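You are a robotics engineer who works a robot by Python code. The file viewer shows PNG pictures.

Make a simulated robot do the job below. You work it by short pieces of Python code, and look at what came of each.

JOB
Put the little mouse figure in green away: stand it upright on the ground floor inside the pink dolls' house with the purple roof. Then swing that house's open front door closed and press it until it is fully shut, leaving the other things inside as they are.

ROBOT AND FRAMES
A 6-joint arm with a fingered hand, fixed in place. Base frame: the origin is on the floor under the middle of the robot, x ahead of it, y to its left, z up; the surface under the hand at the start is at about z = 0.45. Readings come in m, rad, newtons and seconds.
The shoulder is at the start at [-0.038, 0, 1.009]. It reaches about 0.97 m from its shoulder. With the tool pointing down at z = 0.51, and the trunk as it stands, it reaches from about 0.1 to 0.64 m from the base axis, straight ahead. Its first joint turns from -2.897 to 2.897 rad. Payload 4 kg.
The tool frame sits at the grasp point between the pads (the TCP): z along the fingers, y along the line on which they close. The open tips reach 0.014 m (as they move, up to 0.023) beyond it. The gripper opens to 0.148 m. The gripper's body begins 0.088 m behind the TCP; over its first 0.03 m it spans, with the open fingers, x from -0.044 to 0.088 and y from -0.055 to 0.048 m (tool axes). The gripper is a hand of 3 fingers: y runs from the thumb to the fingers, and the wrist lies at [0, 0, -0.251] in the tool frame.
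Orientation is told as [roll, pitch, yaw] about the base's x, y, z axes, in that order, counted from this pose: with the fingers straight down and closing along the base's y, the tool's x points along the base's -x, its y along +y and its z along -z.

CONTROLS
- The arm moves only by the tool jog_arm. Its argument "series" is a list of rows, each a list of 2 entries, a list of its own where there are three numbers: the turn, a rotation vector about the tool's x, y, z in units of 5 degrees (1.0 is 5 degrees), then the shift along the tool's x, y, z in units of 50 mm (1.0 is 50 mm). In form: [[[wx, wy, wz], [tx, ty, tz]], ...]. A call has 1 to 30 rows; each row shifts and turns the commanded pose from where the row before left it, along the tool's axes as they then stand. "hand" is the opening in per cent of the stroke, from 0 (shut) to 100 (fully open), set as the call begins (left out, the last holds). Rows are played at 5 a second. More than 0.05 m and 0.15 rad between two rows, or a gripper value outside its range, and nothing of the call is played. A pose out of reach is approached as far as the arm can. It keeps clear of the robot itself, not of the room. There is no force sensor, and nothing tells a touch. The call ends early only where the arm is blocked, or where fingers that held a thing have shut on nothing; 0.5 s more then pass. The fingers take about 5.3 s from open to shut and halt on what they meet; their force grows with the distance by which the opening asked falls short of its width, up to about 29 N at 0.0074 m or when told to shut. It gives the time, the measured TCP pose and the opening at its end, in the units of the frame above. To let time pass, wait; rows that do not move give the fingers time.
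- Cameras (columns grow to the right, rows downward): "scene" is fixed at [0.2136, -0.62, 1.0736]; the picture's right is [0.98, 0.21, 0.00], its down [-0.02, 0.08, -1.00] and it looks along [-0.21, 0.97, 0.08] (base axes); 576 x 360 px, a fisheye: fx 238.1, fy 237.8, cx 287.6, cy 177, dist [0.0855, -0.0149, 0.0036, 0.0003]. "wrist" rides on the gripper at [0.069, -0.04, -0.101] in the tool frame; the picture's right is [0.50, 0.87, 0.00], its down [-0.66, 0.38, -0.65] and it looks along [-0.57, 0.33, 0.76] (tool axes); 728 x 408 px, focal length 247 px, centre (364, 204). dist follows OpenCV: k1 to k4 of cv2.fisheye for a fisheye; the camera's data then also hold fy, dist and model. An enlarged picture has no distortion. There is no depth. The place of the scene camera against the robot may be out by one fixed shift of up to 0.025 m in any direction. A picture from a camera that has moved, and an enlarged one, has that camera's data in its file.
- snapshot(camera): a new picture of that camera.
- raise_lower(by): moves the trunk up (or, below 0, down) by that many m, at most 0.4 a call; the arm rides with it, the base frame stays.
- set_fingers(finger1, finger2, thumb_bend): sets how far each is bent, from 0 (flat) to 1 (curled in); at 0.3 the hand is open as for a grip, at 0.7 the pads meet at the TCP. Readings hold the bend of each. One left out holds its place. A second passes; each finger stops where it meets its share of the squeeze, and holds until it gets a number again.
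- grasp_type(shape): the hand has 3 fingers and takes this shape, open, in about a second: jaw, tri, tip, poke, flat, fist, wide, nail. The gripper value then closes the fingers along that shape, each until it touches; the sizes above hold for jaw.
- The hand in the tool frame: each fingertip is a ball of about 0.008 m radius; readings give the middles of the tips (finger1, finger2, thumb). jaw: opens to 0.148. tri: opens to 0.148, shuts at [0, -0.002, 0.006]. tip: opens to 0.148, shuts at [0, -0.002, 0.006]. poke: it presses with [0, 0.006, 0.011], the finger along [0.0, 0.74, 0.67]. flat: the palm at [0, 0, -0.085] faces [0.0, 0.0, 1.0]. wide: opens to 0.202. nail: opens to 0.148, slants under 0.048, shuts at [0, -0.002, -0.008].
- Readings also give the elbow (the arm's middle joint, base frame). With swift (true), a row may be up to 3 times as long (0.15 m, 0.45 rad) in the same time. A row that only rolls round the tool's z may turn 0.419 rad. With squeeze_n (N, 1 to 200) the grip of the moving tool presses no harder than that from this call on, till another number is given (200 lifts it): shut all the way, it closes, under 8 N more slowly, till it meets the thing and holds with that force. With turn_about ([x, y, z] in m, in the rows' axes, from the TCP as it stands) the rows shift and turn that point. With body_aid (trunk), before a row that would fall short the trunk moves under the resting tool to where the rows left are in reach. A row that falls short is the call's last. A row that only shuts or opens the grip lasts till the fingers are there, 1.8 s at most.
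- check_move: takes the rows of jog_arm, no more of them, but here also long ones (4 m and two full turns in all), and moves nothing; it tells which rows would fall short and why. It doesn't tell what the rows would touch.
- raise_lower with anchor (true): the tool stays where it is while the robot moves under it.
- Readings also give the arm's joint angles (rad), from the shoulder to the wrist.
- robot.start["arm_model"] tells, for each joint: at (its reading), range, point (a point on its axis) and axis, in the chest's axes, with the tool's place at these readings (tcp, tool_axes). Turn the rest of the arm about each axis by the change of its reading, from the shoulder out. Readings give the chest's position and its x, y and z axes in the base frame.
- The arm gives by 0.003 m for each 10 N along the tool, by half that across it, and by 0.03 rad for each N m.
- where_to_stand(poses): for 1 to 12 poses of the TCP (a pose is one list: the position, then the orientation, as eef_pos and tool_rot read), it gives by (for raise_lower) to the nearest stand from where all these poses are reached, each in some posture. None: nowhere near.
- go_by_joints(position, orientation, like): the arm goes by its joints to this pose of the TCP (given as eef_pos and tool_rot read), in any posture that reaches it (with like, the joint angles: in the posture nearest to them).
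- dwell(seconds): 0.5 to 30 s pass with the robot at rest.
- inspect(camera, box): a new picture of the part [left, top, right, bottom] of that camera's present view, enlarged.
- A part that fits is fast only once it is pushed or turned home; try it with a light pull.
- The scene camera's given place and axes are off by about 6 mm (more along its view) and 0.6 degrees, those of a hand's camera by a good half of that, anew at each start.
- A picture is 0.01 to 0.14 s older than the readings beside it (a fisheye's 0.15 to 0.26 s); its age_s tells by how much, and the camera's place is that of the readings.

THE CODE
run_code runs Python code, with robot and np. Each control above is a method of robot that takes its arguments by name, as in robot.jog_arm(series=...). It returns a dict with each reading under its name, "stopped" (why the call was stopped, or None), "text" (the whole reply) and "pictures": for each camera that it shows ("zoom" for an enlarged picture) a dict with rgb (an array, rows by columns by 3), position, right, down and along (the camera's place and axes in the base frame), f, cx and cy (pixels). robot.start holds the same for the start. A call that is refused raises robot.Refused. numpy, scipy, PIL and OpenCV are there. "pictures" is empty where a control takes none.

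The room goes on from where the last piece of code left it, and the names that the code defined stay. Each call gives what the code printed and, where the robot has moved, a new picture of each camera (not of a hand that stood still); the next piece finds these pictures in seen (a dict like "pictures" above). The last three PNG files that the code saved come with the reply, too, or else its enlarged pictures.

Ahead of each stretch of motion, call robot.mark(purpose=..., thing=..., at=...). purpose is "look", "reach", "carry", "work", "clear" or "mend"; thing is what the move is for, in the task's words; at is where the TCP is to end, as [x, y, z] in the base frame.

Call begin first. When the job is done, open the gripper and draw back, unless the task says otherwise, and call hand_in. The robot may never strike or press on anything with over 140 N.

Request:
begin()

```text
The code runs in /workdir/runs/start0.
time: 0.0
eef_pos: [0.3951, -0.1499, 0.7363]
tool_rot: [0.001, 0.0, 0.0]
grip_width: 0.1479
shape: jaw
bend: [0.3, 0.3, 0.3]
fingertips: [[0.0709, 0.041, 0.0069], [-0.0707, 0.0409, 0.0058], [-0.0003, -0.0818, 0.0065]]
joint angles: [0.337, 0.496, 0.0, 1.983, 0.138, 0.485, -2.025]
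elbow: [0.2177, -0.0689, 1.2764]
trunk travel left (down, up): [-0.158, 0.159]
chest position: [-0.0671, -0.0, 1.0148]
chest axes: [[0.9812, 0.0, -0.1932], [0.0, 1.0, 0.0], [0.1932, 0.0, 0.9812]]
at 0 s; pictures: scene, wrist
```

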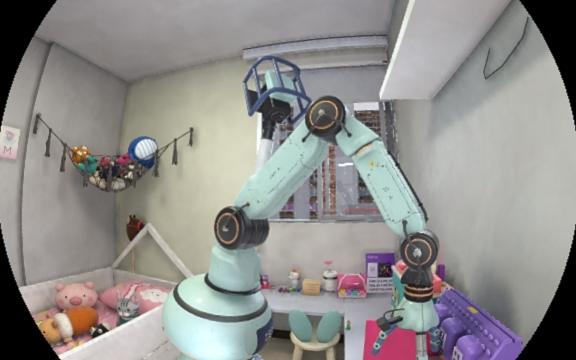

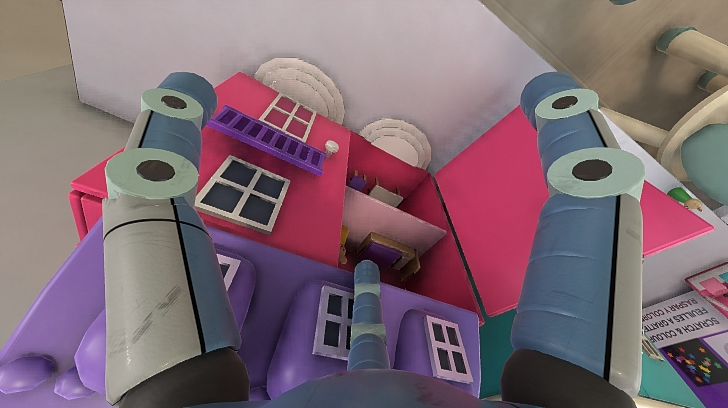

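```python
import numpy as np, json
s=robot.start
for k,v in s.items():
    if k=='pictures':
        for c,p in v.items():
            print(c,{a:(b if a!='rgb' else b.shape) for a,b in p.items()})
    else: print(k,v)
r=robot.inspect(camera='scene',box=[320,240,540,360])
r=robot.inspect(camera='wrist',box=[300,100,520,320])
r=robot.inspect(camera='wrist',box=[600,140,728,260])
```

```text
stopped None
text time: 0.0
eef_pos: [0.3951, -0.1499, 0.7363]
tool_rot: [0.001, 0.0, 0.0]
grip_width: 0.1479
shape: jaw
bend: [0.3, 0.3, 0.3]
fingertips: [[0.0709, 0.041, 0.0069], [-0.0707, 0.0409, 0.0058], [-0.0003, -0.0818, 0.0065]]
joint angles: [0.337, 0.496, 0.0, 1.983, 0.138, 0.485, -2.025]
elbow: [0.2177, -0.0689, 1.2764]
trunk travel left (down, up): [-0.158, 0.159]
chest position: [-0.0671, -0.0, 1.0148]
chest axes: [[0.9812, 0.0, -0.1932], [0.0, 1.0, 0.0], [0.1932, 0.0, 0.9812]]
time 0.0
eef_pos [0.3951, -0.1499, 0.7363]
tool_rot [0.001, 0.0, 0.0]
grip_width 0.1479
shape jaw
bend [0.3, 0.3, 0.3]
fingertips [[0.0709, 0.041, 0.0069], [-0.0707, 0.0409, 0.0058], [-0.0003, -0.0818, 0.0065]]
joint angles [0.337, 0.496, 0.0, 1.983, 0.138, 0.485, -2.025]
elbow [0.2177, -0.0689, 1.2764]
trunk travel left (down, up) [-0.158, 0.159]
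chest position [-0.0671, -0.0, 1.0148]
chest axes [[0.9812, 0.0, -0.1932], [0.0, 1.0, 0.0], [0.1932, 0.0, 0.9812]]
scene {'position': array([ 0.2136, -0.62  ,  1.0736]), 'right': array([0.9778, 0.2097, 0.    ]), 'down': array([-0.0176,  0.082 , -0.9965]), 'along': array([-0.209 ,  0.9743,  0.0839]), 'f': 238.1, 'cx': 287.6, 'cy': 177.0, 'fy': 237.8, 'dist': array([ 0.0855, -0.0149,  0.0036,  0.0003]), 'model': 'fisheye', 'age_s': 0.184, 'rgb': (360, 576, 3)}
wrist {'position': array([ 0.3247, -0.1905,  0.8371]), 'right': array([-0.5003,  0.8658, -0.0021]), 'down': array([0.6544, 0.3798, 0.6539]), 'along': array([ 0.5669,  0.3258, -0.7566]), 'f': 247.2, 'cx': 364.0, 'cy': 204.0, 'age_s': 0.123, 'rgb': (408, 728, 3)}
arm_model {'at': [0.33755, 0.49498, 0.0, 1.98217, 0.13771, 0.48468, -2.02458], 'range': [[-2.86234, 2.86234], [-1.46608, 2.05949], [0.0, 0.0], [0.03491, 2.56563], [-2.86234, 2.86234], [-2.00713, 2.00713], [-3.00197, 3.00197]], 'point': [[0.03, 0.0, -0.1675], [0.03, 0.0, 0.0], [0.0804, -0.0177, 0.0988], [0.2294, -0.07, 0.3114], [0.322, -0.1025, 0.2478], [0.4587, -0.1505, 0.0627], [0.4722, -0.1505, -0.0059]], 'axis': [[0.0, 0.0, -1.0], [0.3312, 0.9436, 0.0], [0.0, 0.0, 0.0], [0.3312, 0.9436, 0.0], [0.5818, -0.2042, -0.7873], [0.43, 0.8988, 0.0846], [0.1932, 0.0, -0.9812]], 'slides': [False, False, False, False, False, False, False], 'tcp': [0.5071, -0.1505, -0.1832], 'tool_axes': [[-0.9812, 0.0, -0.1932], [0.0, 1.0, 0.0], [0.1932, 0.0, -0.9812]]}
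at 0 s; pictures: 002_zoom.png, 003_zoom.png, 004_zoom.png
```

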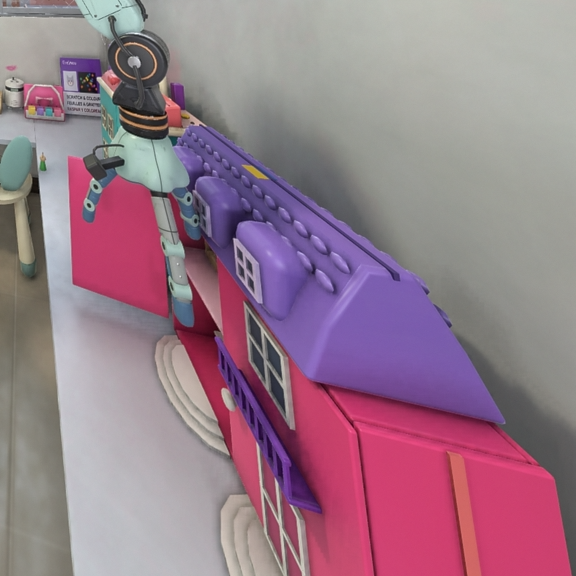

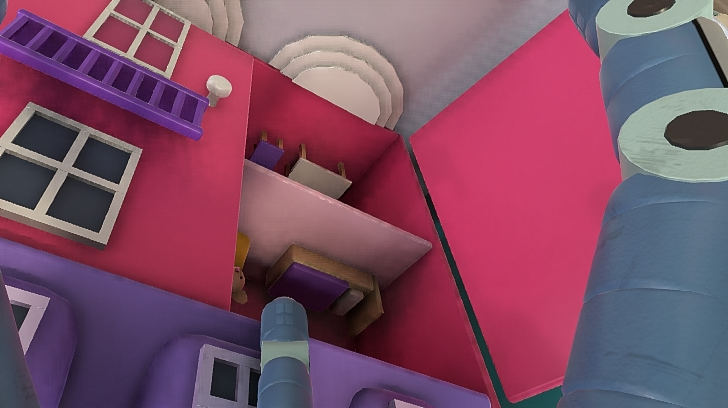

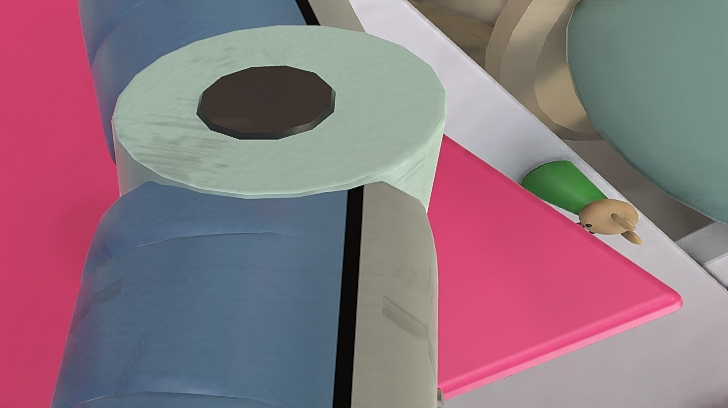

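```python
from PIL import Image
Z={}
def zoom(name,cam,box,show=False):
    r=robot.inspect(camera=cam,box=box)
    p=r['pictures']['zoom']; Z[name]=p
    print(name,{a:(np.round(b,4) if a!='rgb' and not isinstance(b,str) else getattr(b,'shape',b)) for a,b in p.items()})
    return p
zoom('s_mouse','scene',[328,306,368,346])
zoom('s_door','scene',[350,290,430,360])
zoom('s_house','scene',[380,300,500,360])
```

```text
s_mouse {'position': array([ 0.2136, -0.62  ,  1.0736]), 'right': array([0.9778, 0.2097, 0.    ]), 'down': array([-0.0176,  0.082 , -0.9965]), 'along': array([-0.209 ,  0.9743,  0.0839]), 'f': np.float64(2148.8), 'cx': np.float64(-343.1), 'cy': np.float64(-1257.7), 'age_s': np.float64(0.184), 'rgb': (576, 576, 3)}
s_door {'position': array([ 0.2136, -0.62  ,  1.0736]), 'right': array([0.9778, 0.2097, 0.    ]), 'down': array([-0.0176,  0.082 , -0.9965]), 'along': array([-0.209 ,  0.9743,  0.0839]), 'f': np.float64(1115.0), 'cx': np.float64(-315.8), 'cy': np.float64(-572.3), 'age_s': np.float64(0.184), 'rgb': (576, 576, 3)}
s_house {'position': array([ 0.2136, -0.62  ,  1.0736]), 'right': array([0.9778, 0.2097, 0.    ]), 'down': array([-0.0176,  0.082 , -0.9965]), 'along': array([-0.209 ,  0.9743,  0.0839]), 'f': np.float64(577.4), 'cx': np.float64(-251.3), 'cy': np.float64(-236.1), 'age_s': np.float64(0.184), 'rgb': (576, 576, 3)}
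at 0 s; pictures: 005_zoom.png, 006_zoom.png, 007_zoom.png
```

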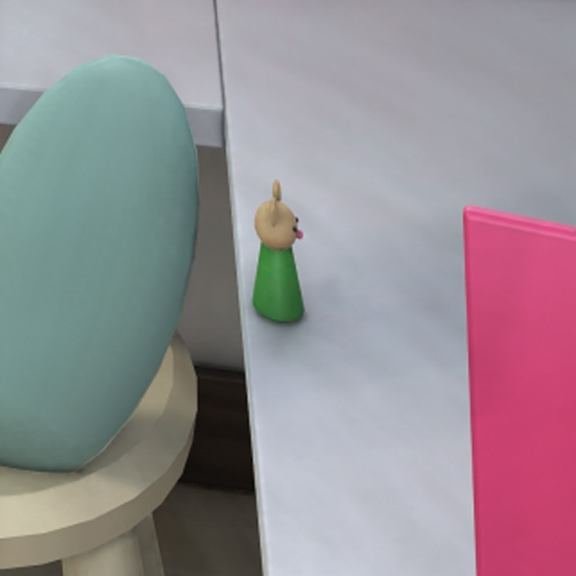

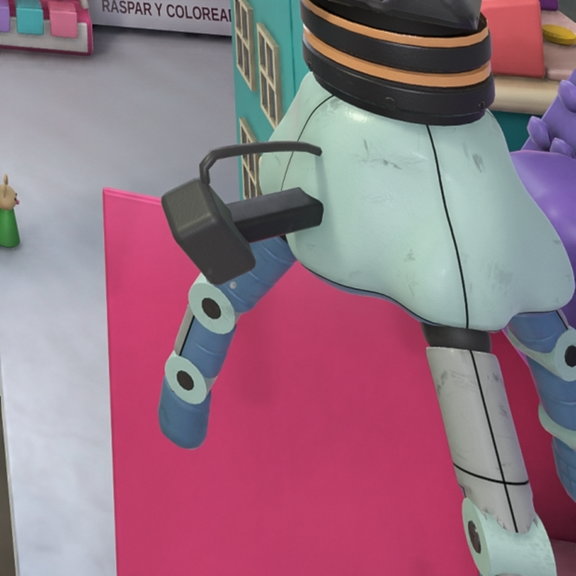

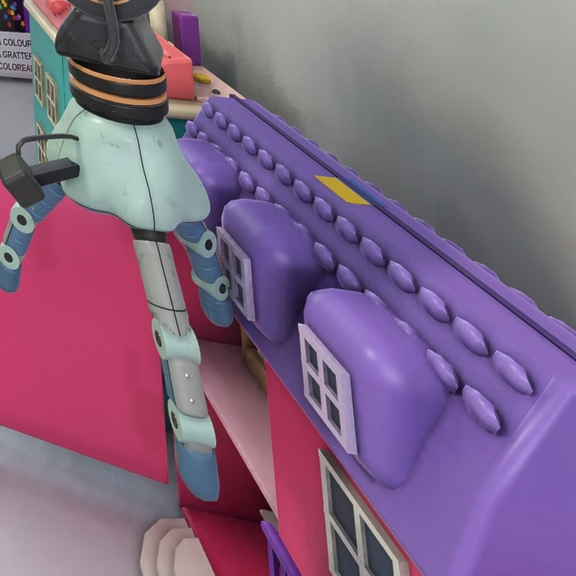

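```python
def ray(p,u,v):
    d=np.array(p['along'])+np.array(p['right'])*(u-p['cx'])/p['f']+np.array(p['down'])*(v-p['cy'])/p['f']
    return np.array(p['position']),d/np.linalg.norm(d)
def onz(p,u,v,z):
    o,d=ray(p,u,v); return o+d*(z-o[2])/d[2]
def tri(*obs):
    A=np.zeros((3,3));b=np.zeros(3);R=[]
    for p,u,v in obs:
        o,d=ray(p,u,v);M=np.eye(3)-np.outer(d,d);A+=M;b+=M@o;R.append((o,M))
    x=np.linalg.solve(A,b)
    return np.round(x,4),[round(float(np.linalg.norm(M@(x-o))),4) for o,M in R]
def proj(p,X):
    d=np.array(X)-np.array(p['position']);a=d@np.array(p['along'])
    return np.array([p['cx']+p['f']*(d@np.array(p['right']))/a,p['cy']+p['f']*(d@np.array(p['down']))/a])
zoom('s_all','scene',[320,240,540,360])
zoom('s_low','scene',[340,335,470,360])
zoom('s_low2','scene',[370,350,450,360])
zoom('s_low3','scene',[300,345,500,360])
```

```text
s_all {'position': array([ 0.2136, -0.62  ,  1.0736]), 'right': array([0.9778, 0.2097, 0.    ]), 'down': array([-0.0176,  0.082 , -0.9965]), 'along': array([-0.209 ,  0.9743,  0.0839]), 'f': np.float64(287.3), 'cx': np.float64(-40.2), 'cy': np.float64(-40.2), 'age_s': np.float64(0.184), 'rgb': (576, 576, 3)}
s_low {'position': array([ 0.2136, -0.62  ,  1.0736]), 'right': array([0.9778, 0.2097, 0.    ]), 'down': array([-0.0176,  0.082 , -0.9965]), 'along': array([-0.209 ,  0.9743,  0.0839]), 'f': np.float64(662.2), 'cx': np.float64(-167.0), 'cy': np.float64(-337.1), 'age_s': np.float64(0.184), 'rgb': (576, 576, 3)}
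s_low2 {'position': array([ 0.2136, -0.62  ,  1.0736]), 'right': array([0.9778, 0.2097, 0.    ]), 'down': array([-0.0176,  0.082 , -0.9965]), 'along': array([-0.209 ,  0.9743,  0.0839]), 'f': np.float64(1078.4), 'cx': np.float64(-449.2), 'cy': np.float64(-762.8), 'age_s': np.float64(0.184), 'rgb': (576, 576, 3)}
s_low3 {'position': array([ 0.2136, -0.62  ,  1.0736]), 'right': array([0.9778, 0.2097, 0.    ]), 'down': array([-0.0176,  0.082 , -0.9965]), 'along': array([-0.209 ,  0.9743,  0.0839]), 'f': np.float64(419.6), 'cx': np.float64(-25.2), 'cy': np.float64(-141.7), 'age_s': np.float64(0.184), 'rgb': (576, 576, 3)}
at 0 s; pictures: 009_zoom.png, 010_zoom.png, 011_zoom.png
```

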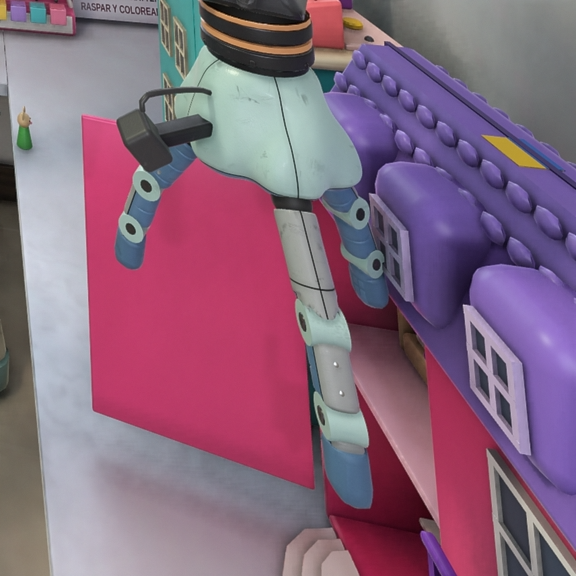

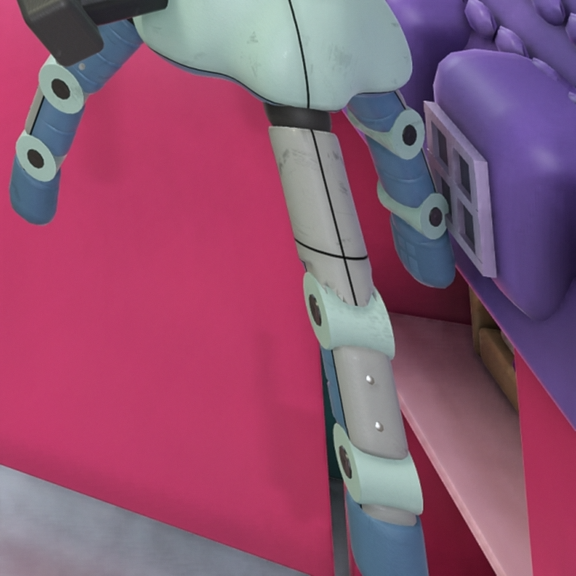

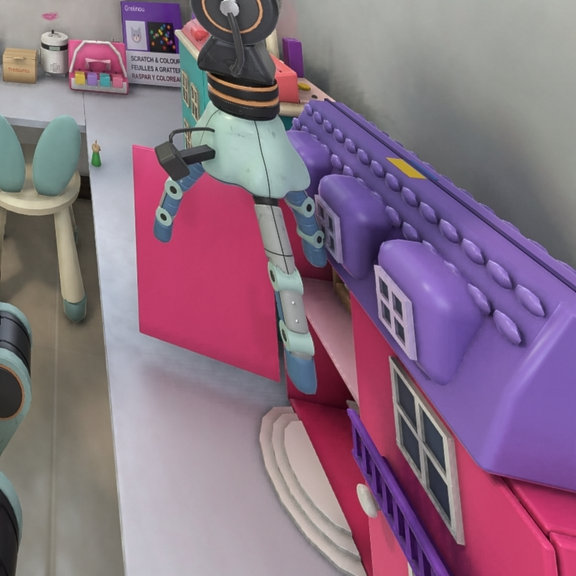

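```python
zoom('s_wide','scene',[200,300,500,360])
zoom('w_in','wrist',[330,110,470,260])
zoom('w_door','wrist',[400,100,728,340])
zoom('w_mouse','wrist',[600,140,728,260])
zoom('w_house','wrist',[300,100,520,320])
Z['w0']=robot.start['pictures']['wrist']
for n in ['s_wide','w_in','w_door']:
    Image.fromarray(Z[n]['rgb']).resize((Z[n]['rgb'].shape[1]*2,Z[n]['rgb'].shape[0]*2),Image.LANCZOS).save(n+'.png')
```

```text
s_wide {'position': array([ 0.2136, -0.62  ,  1.0736]), 'right': array([0.9778, 0.2097, 0.    ]), 'down': array([-0.0176,  0.082 , -0.9965]), 'along': array([-0.209 ,  0.9743,  0.0839]), 'f': np.float64(305.2), 'cx': np.float64(138.6), 'cy': np.float64(12.9), 'age_s': np.float64(0.184), 'rgb': (576, 576, 3)}
w_in {'position': array([ 0.3247, -0.1905,  0.8371]), 'right': array([-0.5003,  0.8658, -0.0021]), 'down': array([0.6544, 0.3798, 0.6539]), 'along': array([ 0.5669,  0.3258, -0.7566]), 'f': np.float64(672.4), 'cx': np.float64(266.1), 'cy': np.float64(255.7), 'age_s': np.float64(0.123), 'rgb': (408, 728, 3)}
w_door {'position': array([ 0.3247, -0.1905,  0.8371]), 'right': array([-0.5003,  0.8658, -0.0021]), 'down': array([0.6544, 0.3798, 0.6539]), 'along': array([ 0.5669,  0.3258, -0.7566]), 'f': np.float64(420.3), 'cx': np.float64(109.2), 'cy': np.float64(176.8), 'age_s': np.float64(0.123), 'rgb': (408, 728, 3)}
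w_mouse {'position': array([ 0.3247, -0.1905,  0.8371]), 'right': array([-0.5003,  0.8658, -0.0021]), 'down': array([0.6544, 0.3798, 0.6539]), 'along': array([ 0.5669,  0.3258, -0.7566]), 'f': np.float64(840.5), 'cx': np.float64(-509.6), 'cy': np.float64(217.6), 'age_s': np.float64(0.123), 'rgb': (408, 728, 3)}
w_house {'position': array([ 0.3247, -0.1905,  0.8371]), 'right': array([-0.5003,  0.8658, -0.0021]), 'down': array([0.6544, 0.3798, 0.6539]), 'along': array([ 0.5669,  0.3258, -0.7566]), 'f': np.float64(458.5), 'cx': np.float64(278.7), 'cy': np.float64(192.9), 'age_s': np.float64(0.123), 'rgb': (408, 728, 3)}
at 0 s; pictures: s_wide.png, w_in.png, w_door.png
```

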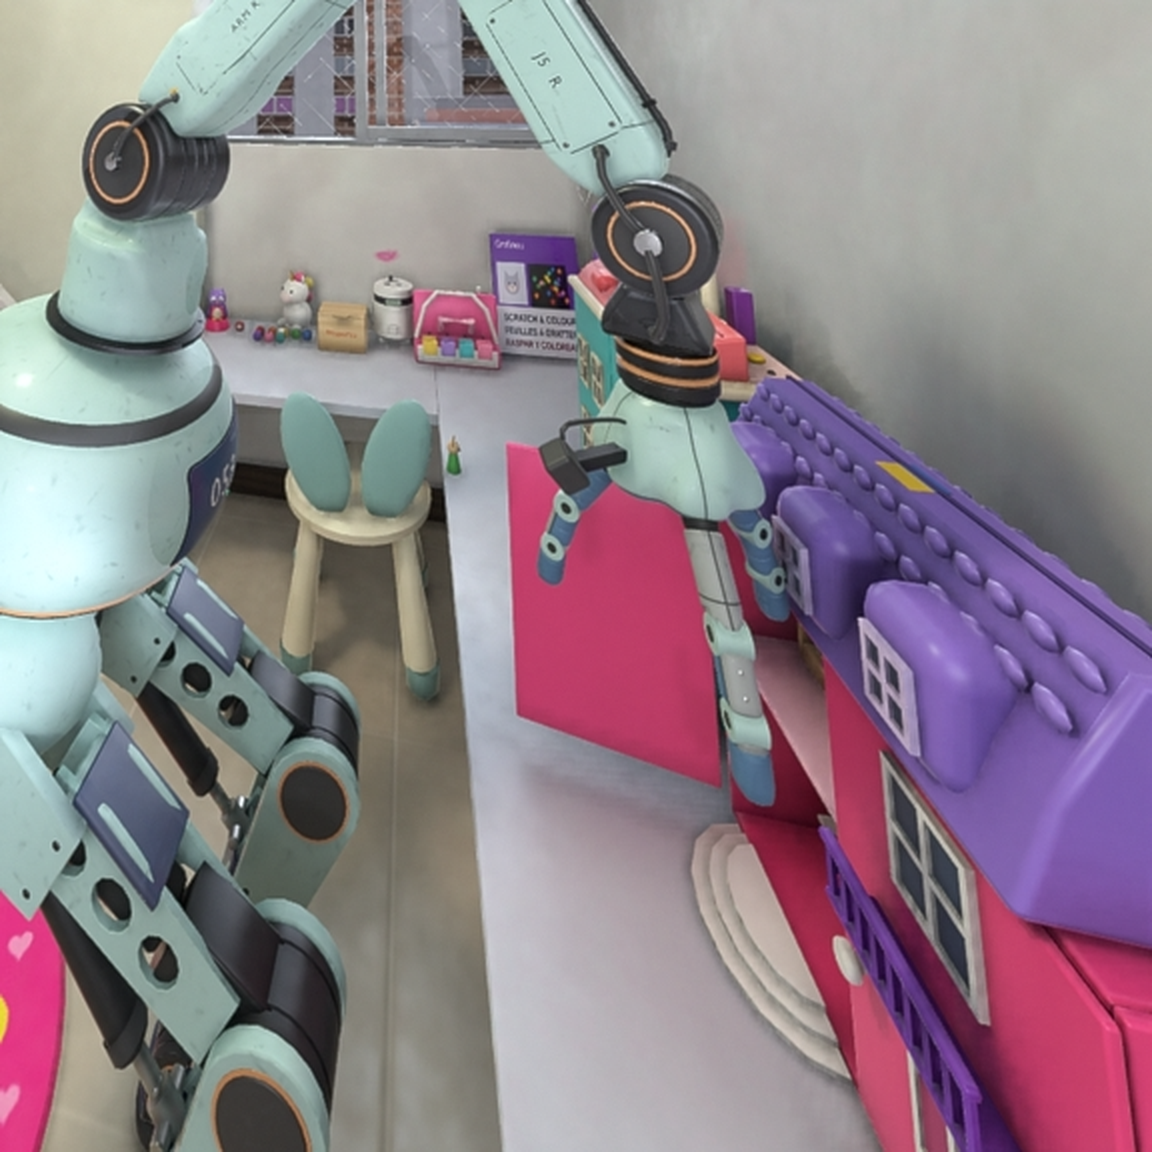

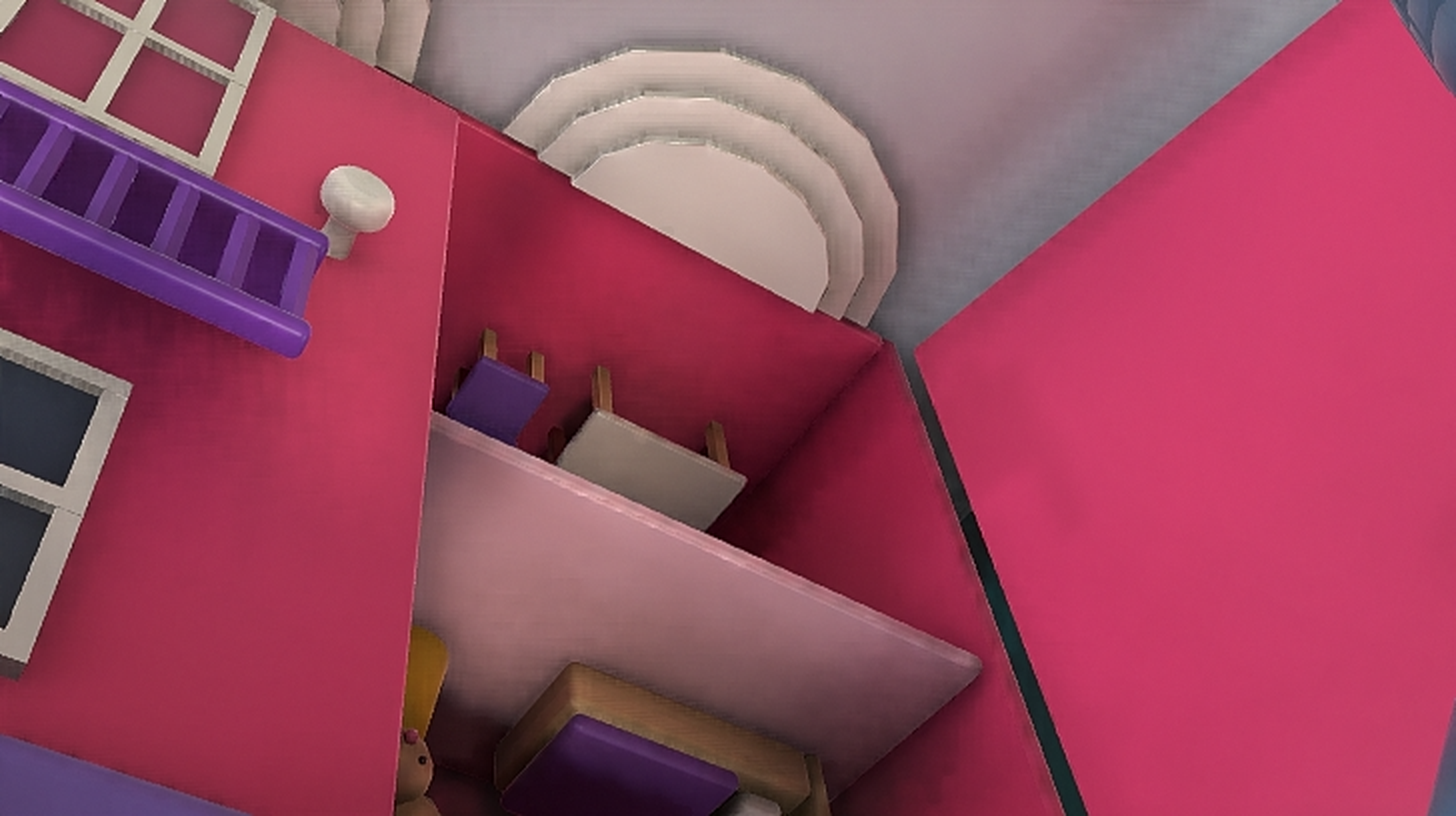

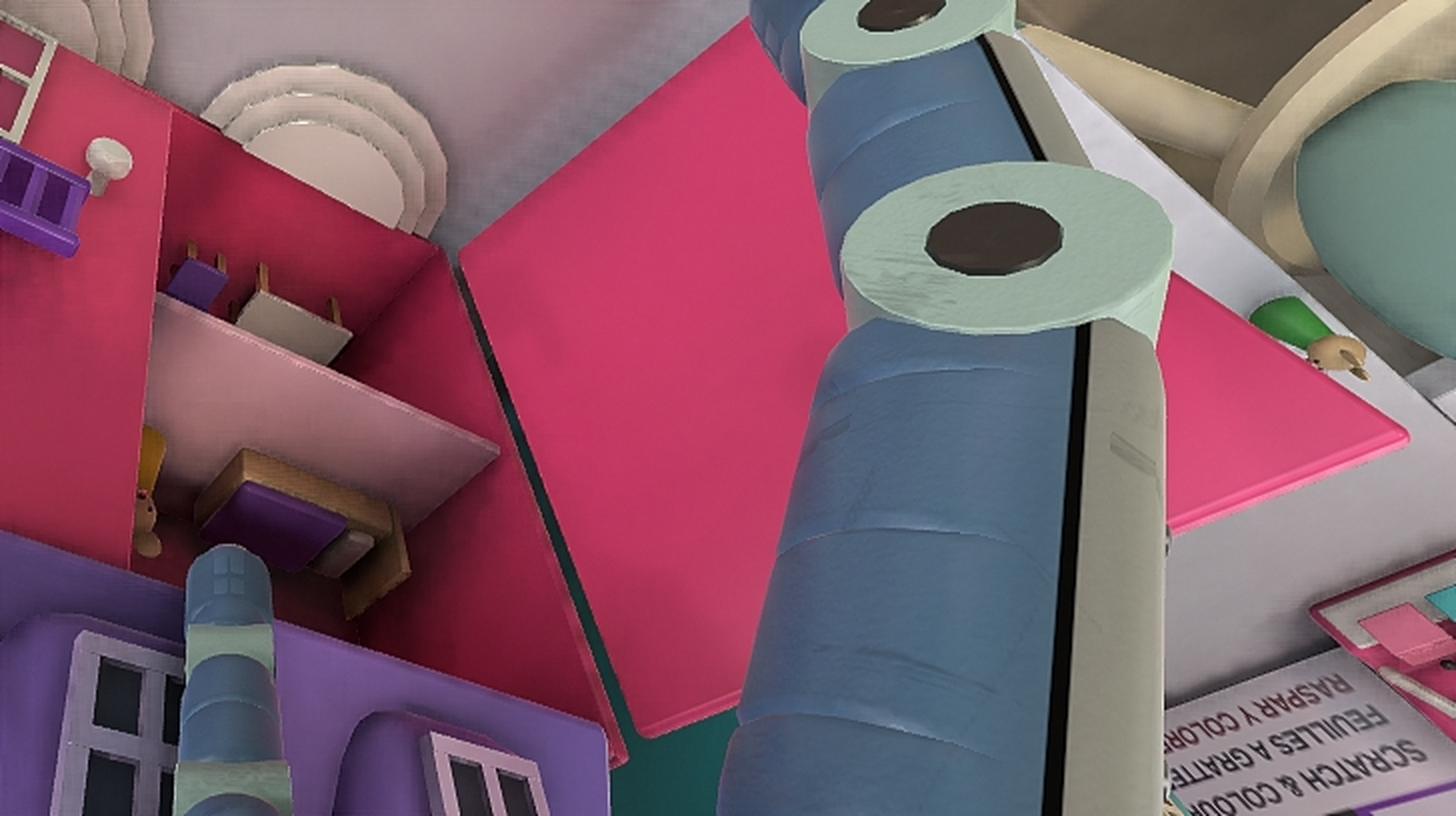

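```python
from scipy.spatial.transform import Rotation as Rot
R0=np.diag([-1.,1,-1])
def Rof(rpy): return Rot.from_euler('xyz',rpy).as_matrix()@R0
def rpyof(R): return Rot.from_matrix(R@R0.T).as_euler('xyz')
print('door top free',tri((Z['s_mouse'],466,209),(Z['w_mouse'],681,301)))
print('door bot hinge',tri((Z['s_low'],313,488),(Z['w_in'],458,175)))
print('mouse head',tri((Z['s_mouse'],276,225),(Z['w_mouse'],606,218)))
print('floor corner',tri((Z['s_low'],330,517),(Z['w_in'],441,171)))
print('knob',tri((Z['s_wide'],424,479),(Z['w_in'],179,99)))
print('mouse base',onz(Z['s_mouse'],278,308,0.45),onz(Z['w_mouse'],548,178,0.45))
P=np.array(s['eef_pos']);R=Rof(s['tool_rot'])
for t in s['fingertips']:
    X=P+R@np.array(t);print(X,proj(Z['s_low'],X),proj(Z['s_low2'],X),proj(Z['w0'],X))
```

```text
door top free (array([0.3079, 0.0609, 0.7176]), [0.0099, 0.0099])
door bot hinge (array([0.4855, 0.0638, 0.4316]), [0.0064, 0.0064])
mouse head (array([0.2774, 0.4745, 0.4816]), [0.0123, 0.0123])
floor corner (array([0.4957, 0.0607, 0.4153]), [0.0064, 0.0064])
knob (array([ 0.4638, -0.1531,  0.559 ]), [0.0067, 0.0067])
mouse base [0.27264414 0.44297476 0.45      ] [0.27890816 0.49415294 0.45      ]
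[ 0.3242     -0.10889312  0.729441  ] [152.71627891 231.46384772] [ 71.46148471 163.11249378] [527.17635596 112.85637281]
[ 0.4658     -0.10899422  0.7305409 ] [395.6086543  266.16345809] [467.01439564 219.62119179] [364.2630242 274.8088758]
[ 0.3954     -0.23169346  0.7297182 ] [384.03808374 452.31996481] [448.17159394 522.77911515] [201.77738209 113.28823095]
at 0 s; pictures: none, as the robot has not moved
```

```python
from PIL import ImageDraw
import cv2
def fproj(X,p=None):
    p=p or robot.start['pictures']['scene']
    d=np.array(X)-p['position'];x,y,z=d@p['right'],d@p['down'],d@p['along']
    r=np.hypot(x,y);th=np.arctan2(r,z);k=p['dist']
    td=th*(1+k[0]*th**2+k[1]*th**4+k[2]*th**6+k[3]*th**8)
    return np.array([p['cx']+p['f']*td*x/r,p['cy']+p['fy']*td*y/r])
for t in s['fingertips']:
    print(fproj(P+R@np.array(t)))
def show(p,name,pts=(),sc=2,crop=None,lines=()):
    im=Image.fromarray(p['rgb'])
    if crop is None: crop=(0,0,im.width,im.height)
    im=im.crop(crop); im=im.resize((int(im.width*sc),int(im.height*sc)),Image.LANCZOS)
    d=ImageDraw.Draw(im)
    f=lambda X:tuple((proj(p,X)-np.array(crop[:2]))*sc)
    for X in pts:
        u,v=f(X); d.ellipse([u-3,v-3,u+3,v+3],outline=(255,255,0))
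    for L in lines:
        d.line([f(X) for X in L],fill=(0,255,255))
    im.save(name+'.png')
show(Z['s_low'],'a',[P+R@np.array(t) for t in s['fingertips']],2)
show(Z['w0'],'b',[P+R@np.array(t) for t in s['fingertips']],2)
```

```text
[382.65587981 345.82856636]
[441.67298118 341.99833115]
[428.83130383 379.07375601]
at 0 s; pictures: a.png, b.png
```

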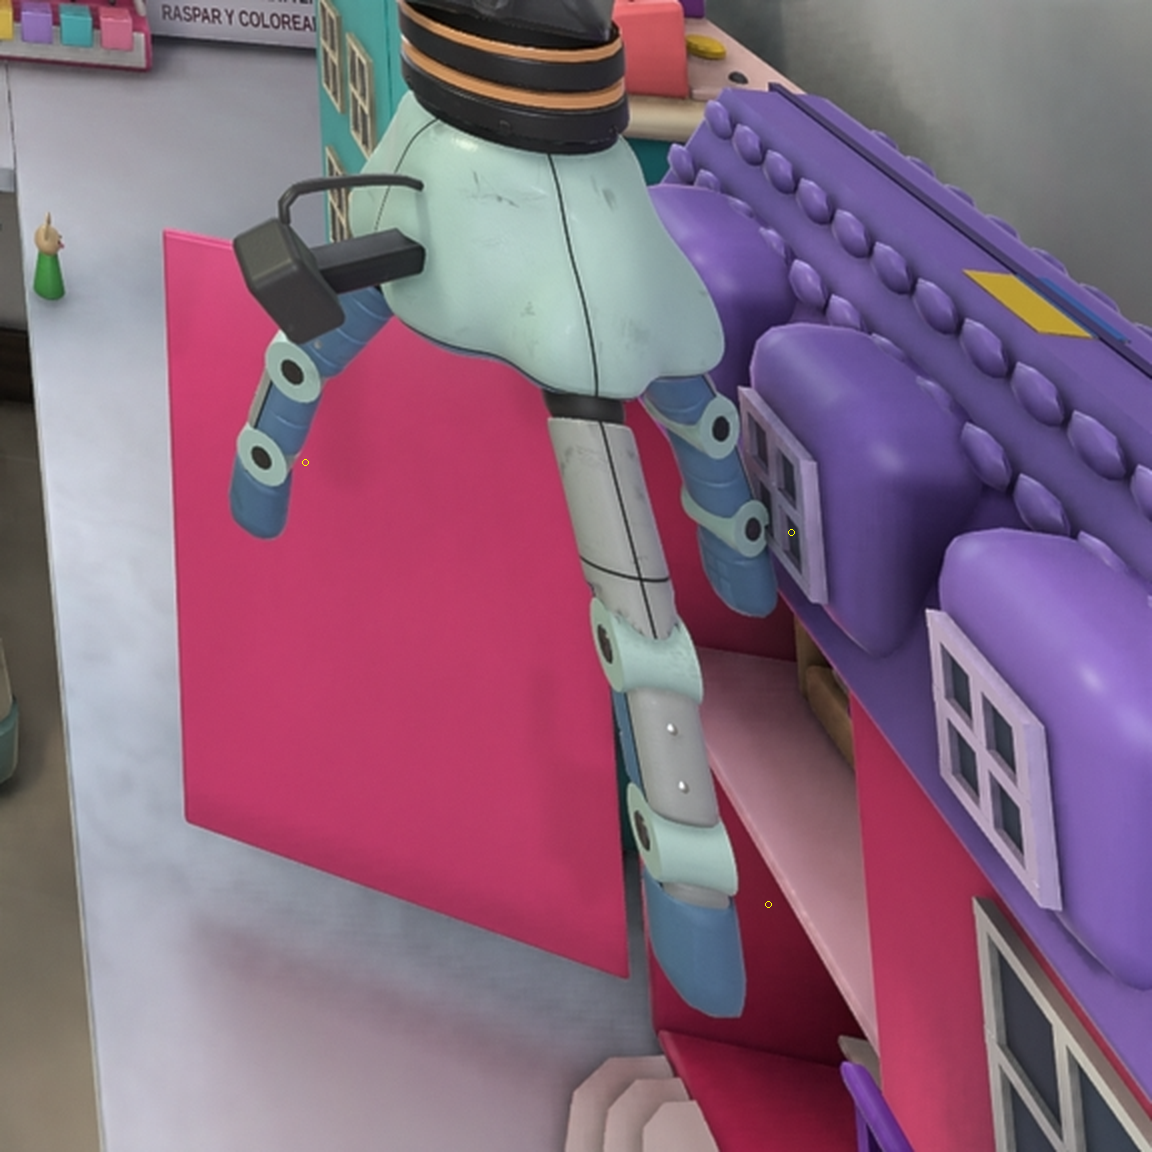

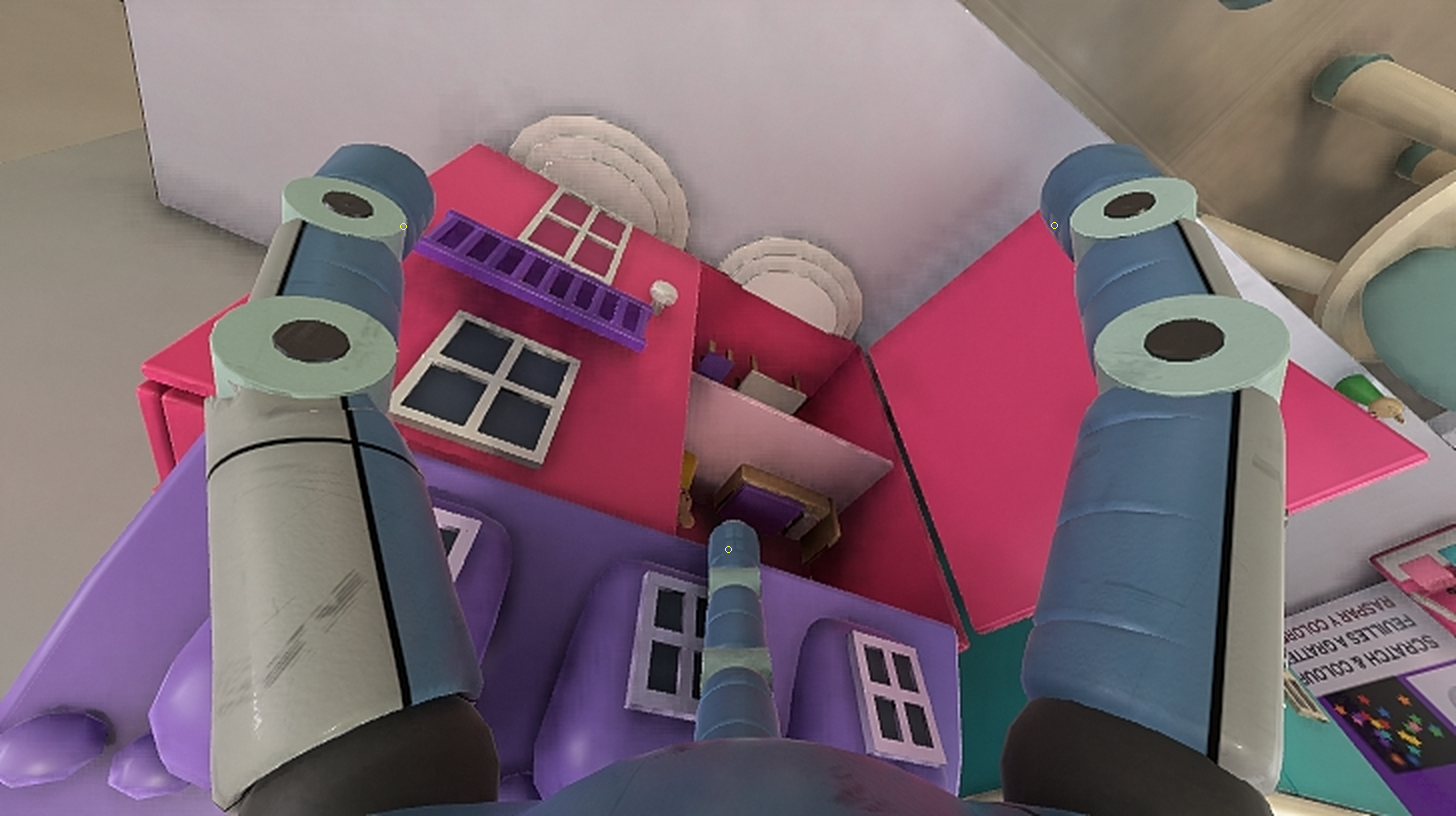

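```python
zoom('s_win','scene',[400,355,560,360])
zoom('w_win','wrist',[180,80,380,250])
zoom('w_dorm','wrist',[300,270,490,400])
show(Z['s_win'],'a',sc=2);show(Z['w_win'],'b',sc=2);show(Z['w_dorm'],'c',sc=2)
```

```text
s_win {'position': array([ 0.2136, -0.62  ,  1.0736]), 'right': array([0.9778, 0.2097, 0.    ]), 'down': array([-0.0176,  0.082 , -0.9965]), 'along': array([-0.209 ,  0.9743,  0.0839]), 'f': np.float64(371.6), 'cx': np.float64(-221.2), 'cy': np.float64(-221.2), 'age_s': np.float64(0.184), 'rgb': (576, 576, 3)}
w_win {'position': array([ 0.3247, -0.1905,  0.8371]), 'right': array([-0.5003,  0.8658, -0.0021]), 'down': array([0.6544, 0.3798, 0.6539]), 'along': array([ 0.5669,  0.3258, -0.7566]), 'f': np.float64(593.3), 'cx': np.float64(565.6), 'cy': np.float64(297.6), 'age_s': np.float64(0.123), 'rgb': (408, 728, 3)}
w_dorm {'position': array([ 0.3247, -0.1905,  0.8371]), 'right': array([-0.5003,  0.8658, -0.0021]), 'down': array([0.6544, 0.3798, 0.6539]), 'along': array([ 0.5669,  0.3258, -0.7566]), 'f': np.float64(775.9), 'cx': np.float64(266.7), 'cy': np.float64(-207.1), 'age_s': np.float64(0.123), 'rgb': (408, 728, 3)}
at 0 s; pictures: a.png, b.png, c.png
```

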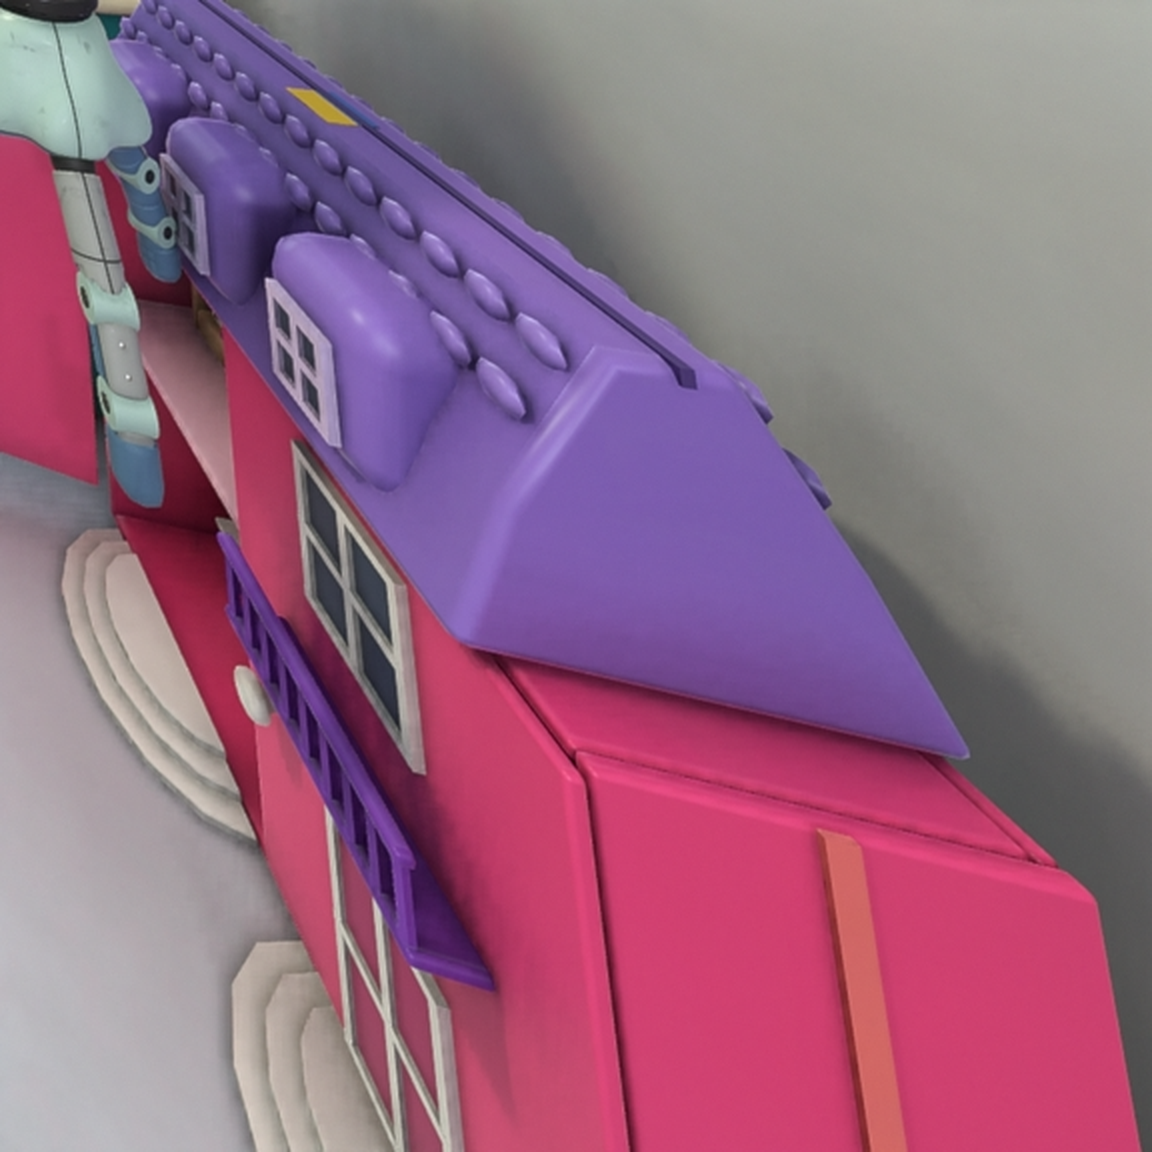

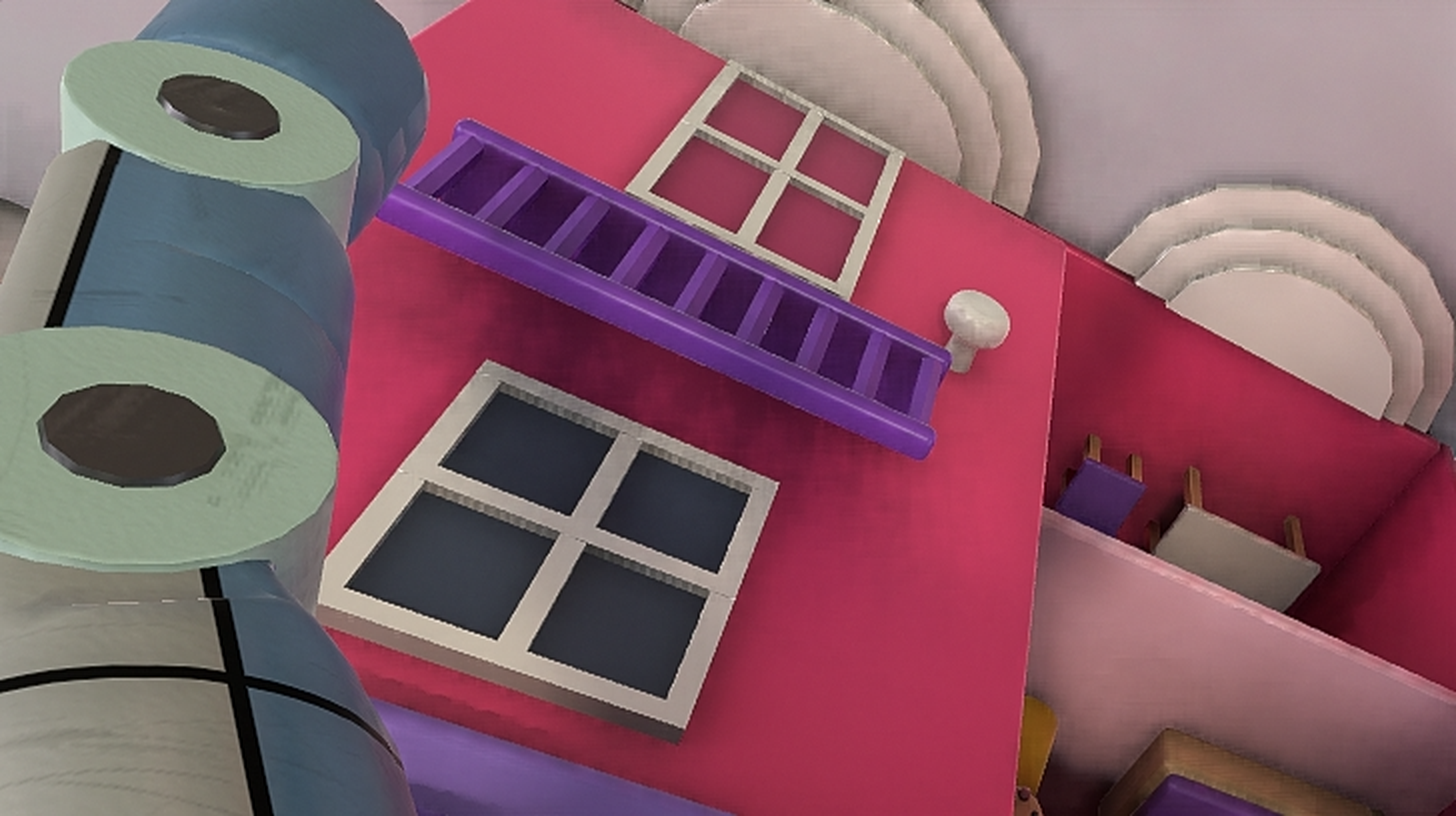

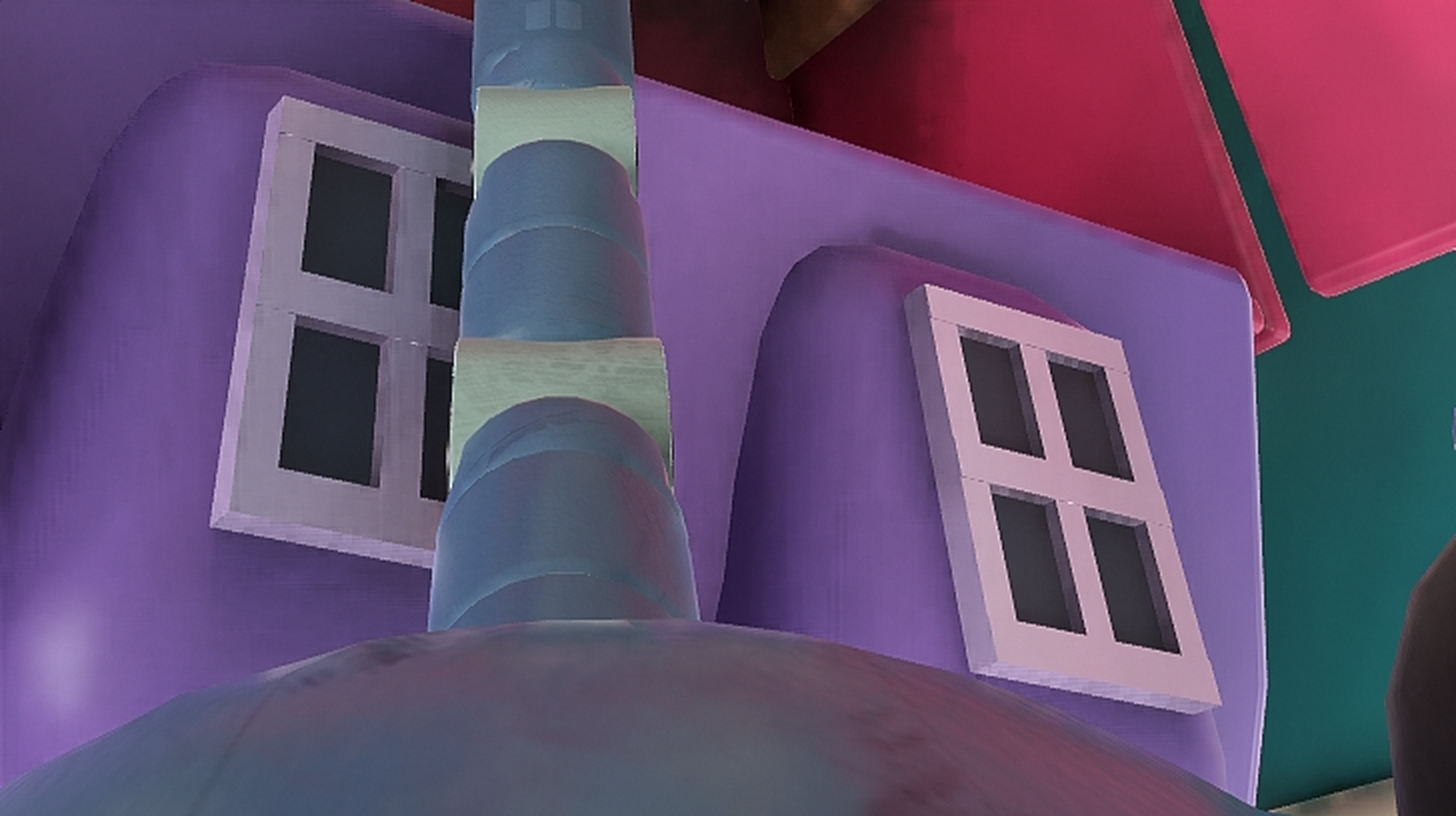

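```python
from scipy.optimize import least_squares
F={
'door_top_free':[('s_mouse',466,209),('w_mouse',681,301)],
'door_bot_hinge':[('s_low',313.5,489),('w_in',458,175)],
'mouse_head':[('s_mouse',276,225),('w_mouse',606,218)],
'floor_corner':[('s_low',330,516),('w_in',441,171)],
'knob':[('s_win',127,348),('w_win',488.5,160)],
'win_top_far':[('s_win',146.5,221),('w_win',343,365)],
'win_bot_far':[('s_win',152,298),('w_win',389.5,241.5)],
'win_bot_near':[('s_win',207,385),('w_win',244,180.5)],
'win_top_near':[('s_win',197,292),('w_win',150,298)],
'dorm_bot_near':[('s_low',407.5,300.5),('w_dorm',142.5,48)],
'dorm_top_near':[('s_low',402,231),('w_dorm',113,256)],
'rail_far':[('s_win',112,268),('w_win',463,222)],
'cdoor_top_hinge':[('s_win',286,388),('w0',72,185)],
'step_top_far':[('s_low',348,551),('w_in',407.5,156)],
'lowwin_bot_far':[('s_win',172,519),('w_win',452,77)],
}
def adj(p,t,w):
    q=dict(p);Rr=Rot.from_rotvec(w).as_matrix()
    q['position']=np.array(p['position'])+t
    for k in('right','down','along'):q[k]=Rr@np.array(p[k])
    return q
names=list(F)
tipobs=[(129.5,255),(371,292),(350,487)]
tipw=[(547,100),(367,272),(187,100)]
def res(x):
    t,w,tw,ww=x[:3],x[3:6],x[6:9],x[9:12];rv,zv=x[12:14];X=x[14:].reshape(-1,3);r=[]
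    for n,Xi in zip(names,X):
        for c,u,v in F[n]:
            p=adj(Z[c],t,w) if c[0]=='s' else adj(Z[c],tw,ww)
            r+=list((proj(p,Xi)-[u,v])/1.0)
    for a,o,ow in zip([30,150,270],tipobs,tipw):
        Xi=P+R@np.array([rv*np.cos(np.radians(a)),rv*np.sin(np.radians(a)),zv])
        r+=list((proj(adj(Z['s_low'],t,w),Xi)-o)/3)
        r+=list((proj(adj(Z['w0'],tw,ww),Xi)-ow)/6)
    r+=list(t/0.02)+list(w/0.007)+list(tw/0.003)+list(ww/0.004)+[(zv-0.005)/0.003]
    return np.array(r)
x0=np.r_[np.zeros(12),0.085,0.005,np.concatenate([tri(*[(Z[c],u,v) for c,u,v in F[n]])[0] for n in names])]
sol=least_squares(res,x0);x=sol.x
print(np.round(x[:14],4),np.round(np.abs(sol.fun).max(),2),np.round(sol.fun[-25:],1))
for n,Xi in zip(names,x[14:].reshape(-1,3)):print(n,np.round(Xi,4))
```

```text
[ 0.0123 -0.0152  0.022   0.0092  0.0035  0.0018  0.0049  0.0015  0.0008
 -0.0026 -0.0024 -0.0012  0.0852  0.0062] 1.65 [-0.1 -0.4 -0.3 -0.6  0.9 -0.1 -0.1  0.   0.8 -0.5  1.  -0.6  0.6 -0.8
  1.1  1.3  0.5  0.3  1.6  0.5  0.3 -0.6 -0.6 -0.3  0.4]
door_top_free [0.3173 0.0777 0.7205]
door_bot_hinge [0.4847 0.0446 0.4655]
mouse_head [0.2851 0.5132 0.474 ]
floor_corner [0.4944 0.0419 0.4505]
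knob [ 0.4733 -0.1526  0.568 ]
win_top_far [ 0.4834 -0.1814  0.712 ]
win_bot_far [ 0.4822 -0.1821  0.6477]
win_bot_near [ 0.4827 -0.2367  0.6481]
win_top_near [ 0.4826 -0.2362  0.7128]
dorm_bot_near [ 0.4721 -0.1379  0.7489]
dorm_top_near [ 0.4724 -0.1379  0.7887]
rail_far [ 0.4619 -0.1602  0.6442]
cdoor_top_hinge [ 0.4891 -0.2939  0.7229]
step_top_far [0.4927 0.0102 0.4589]
lowwin_bot_far [ 0.4824 -0.1833  0.4759]
at 0 s; pictures: none, as the robot has not moved
```

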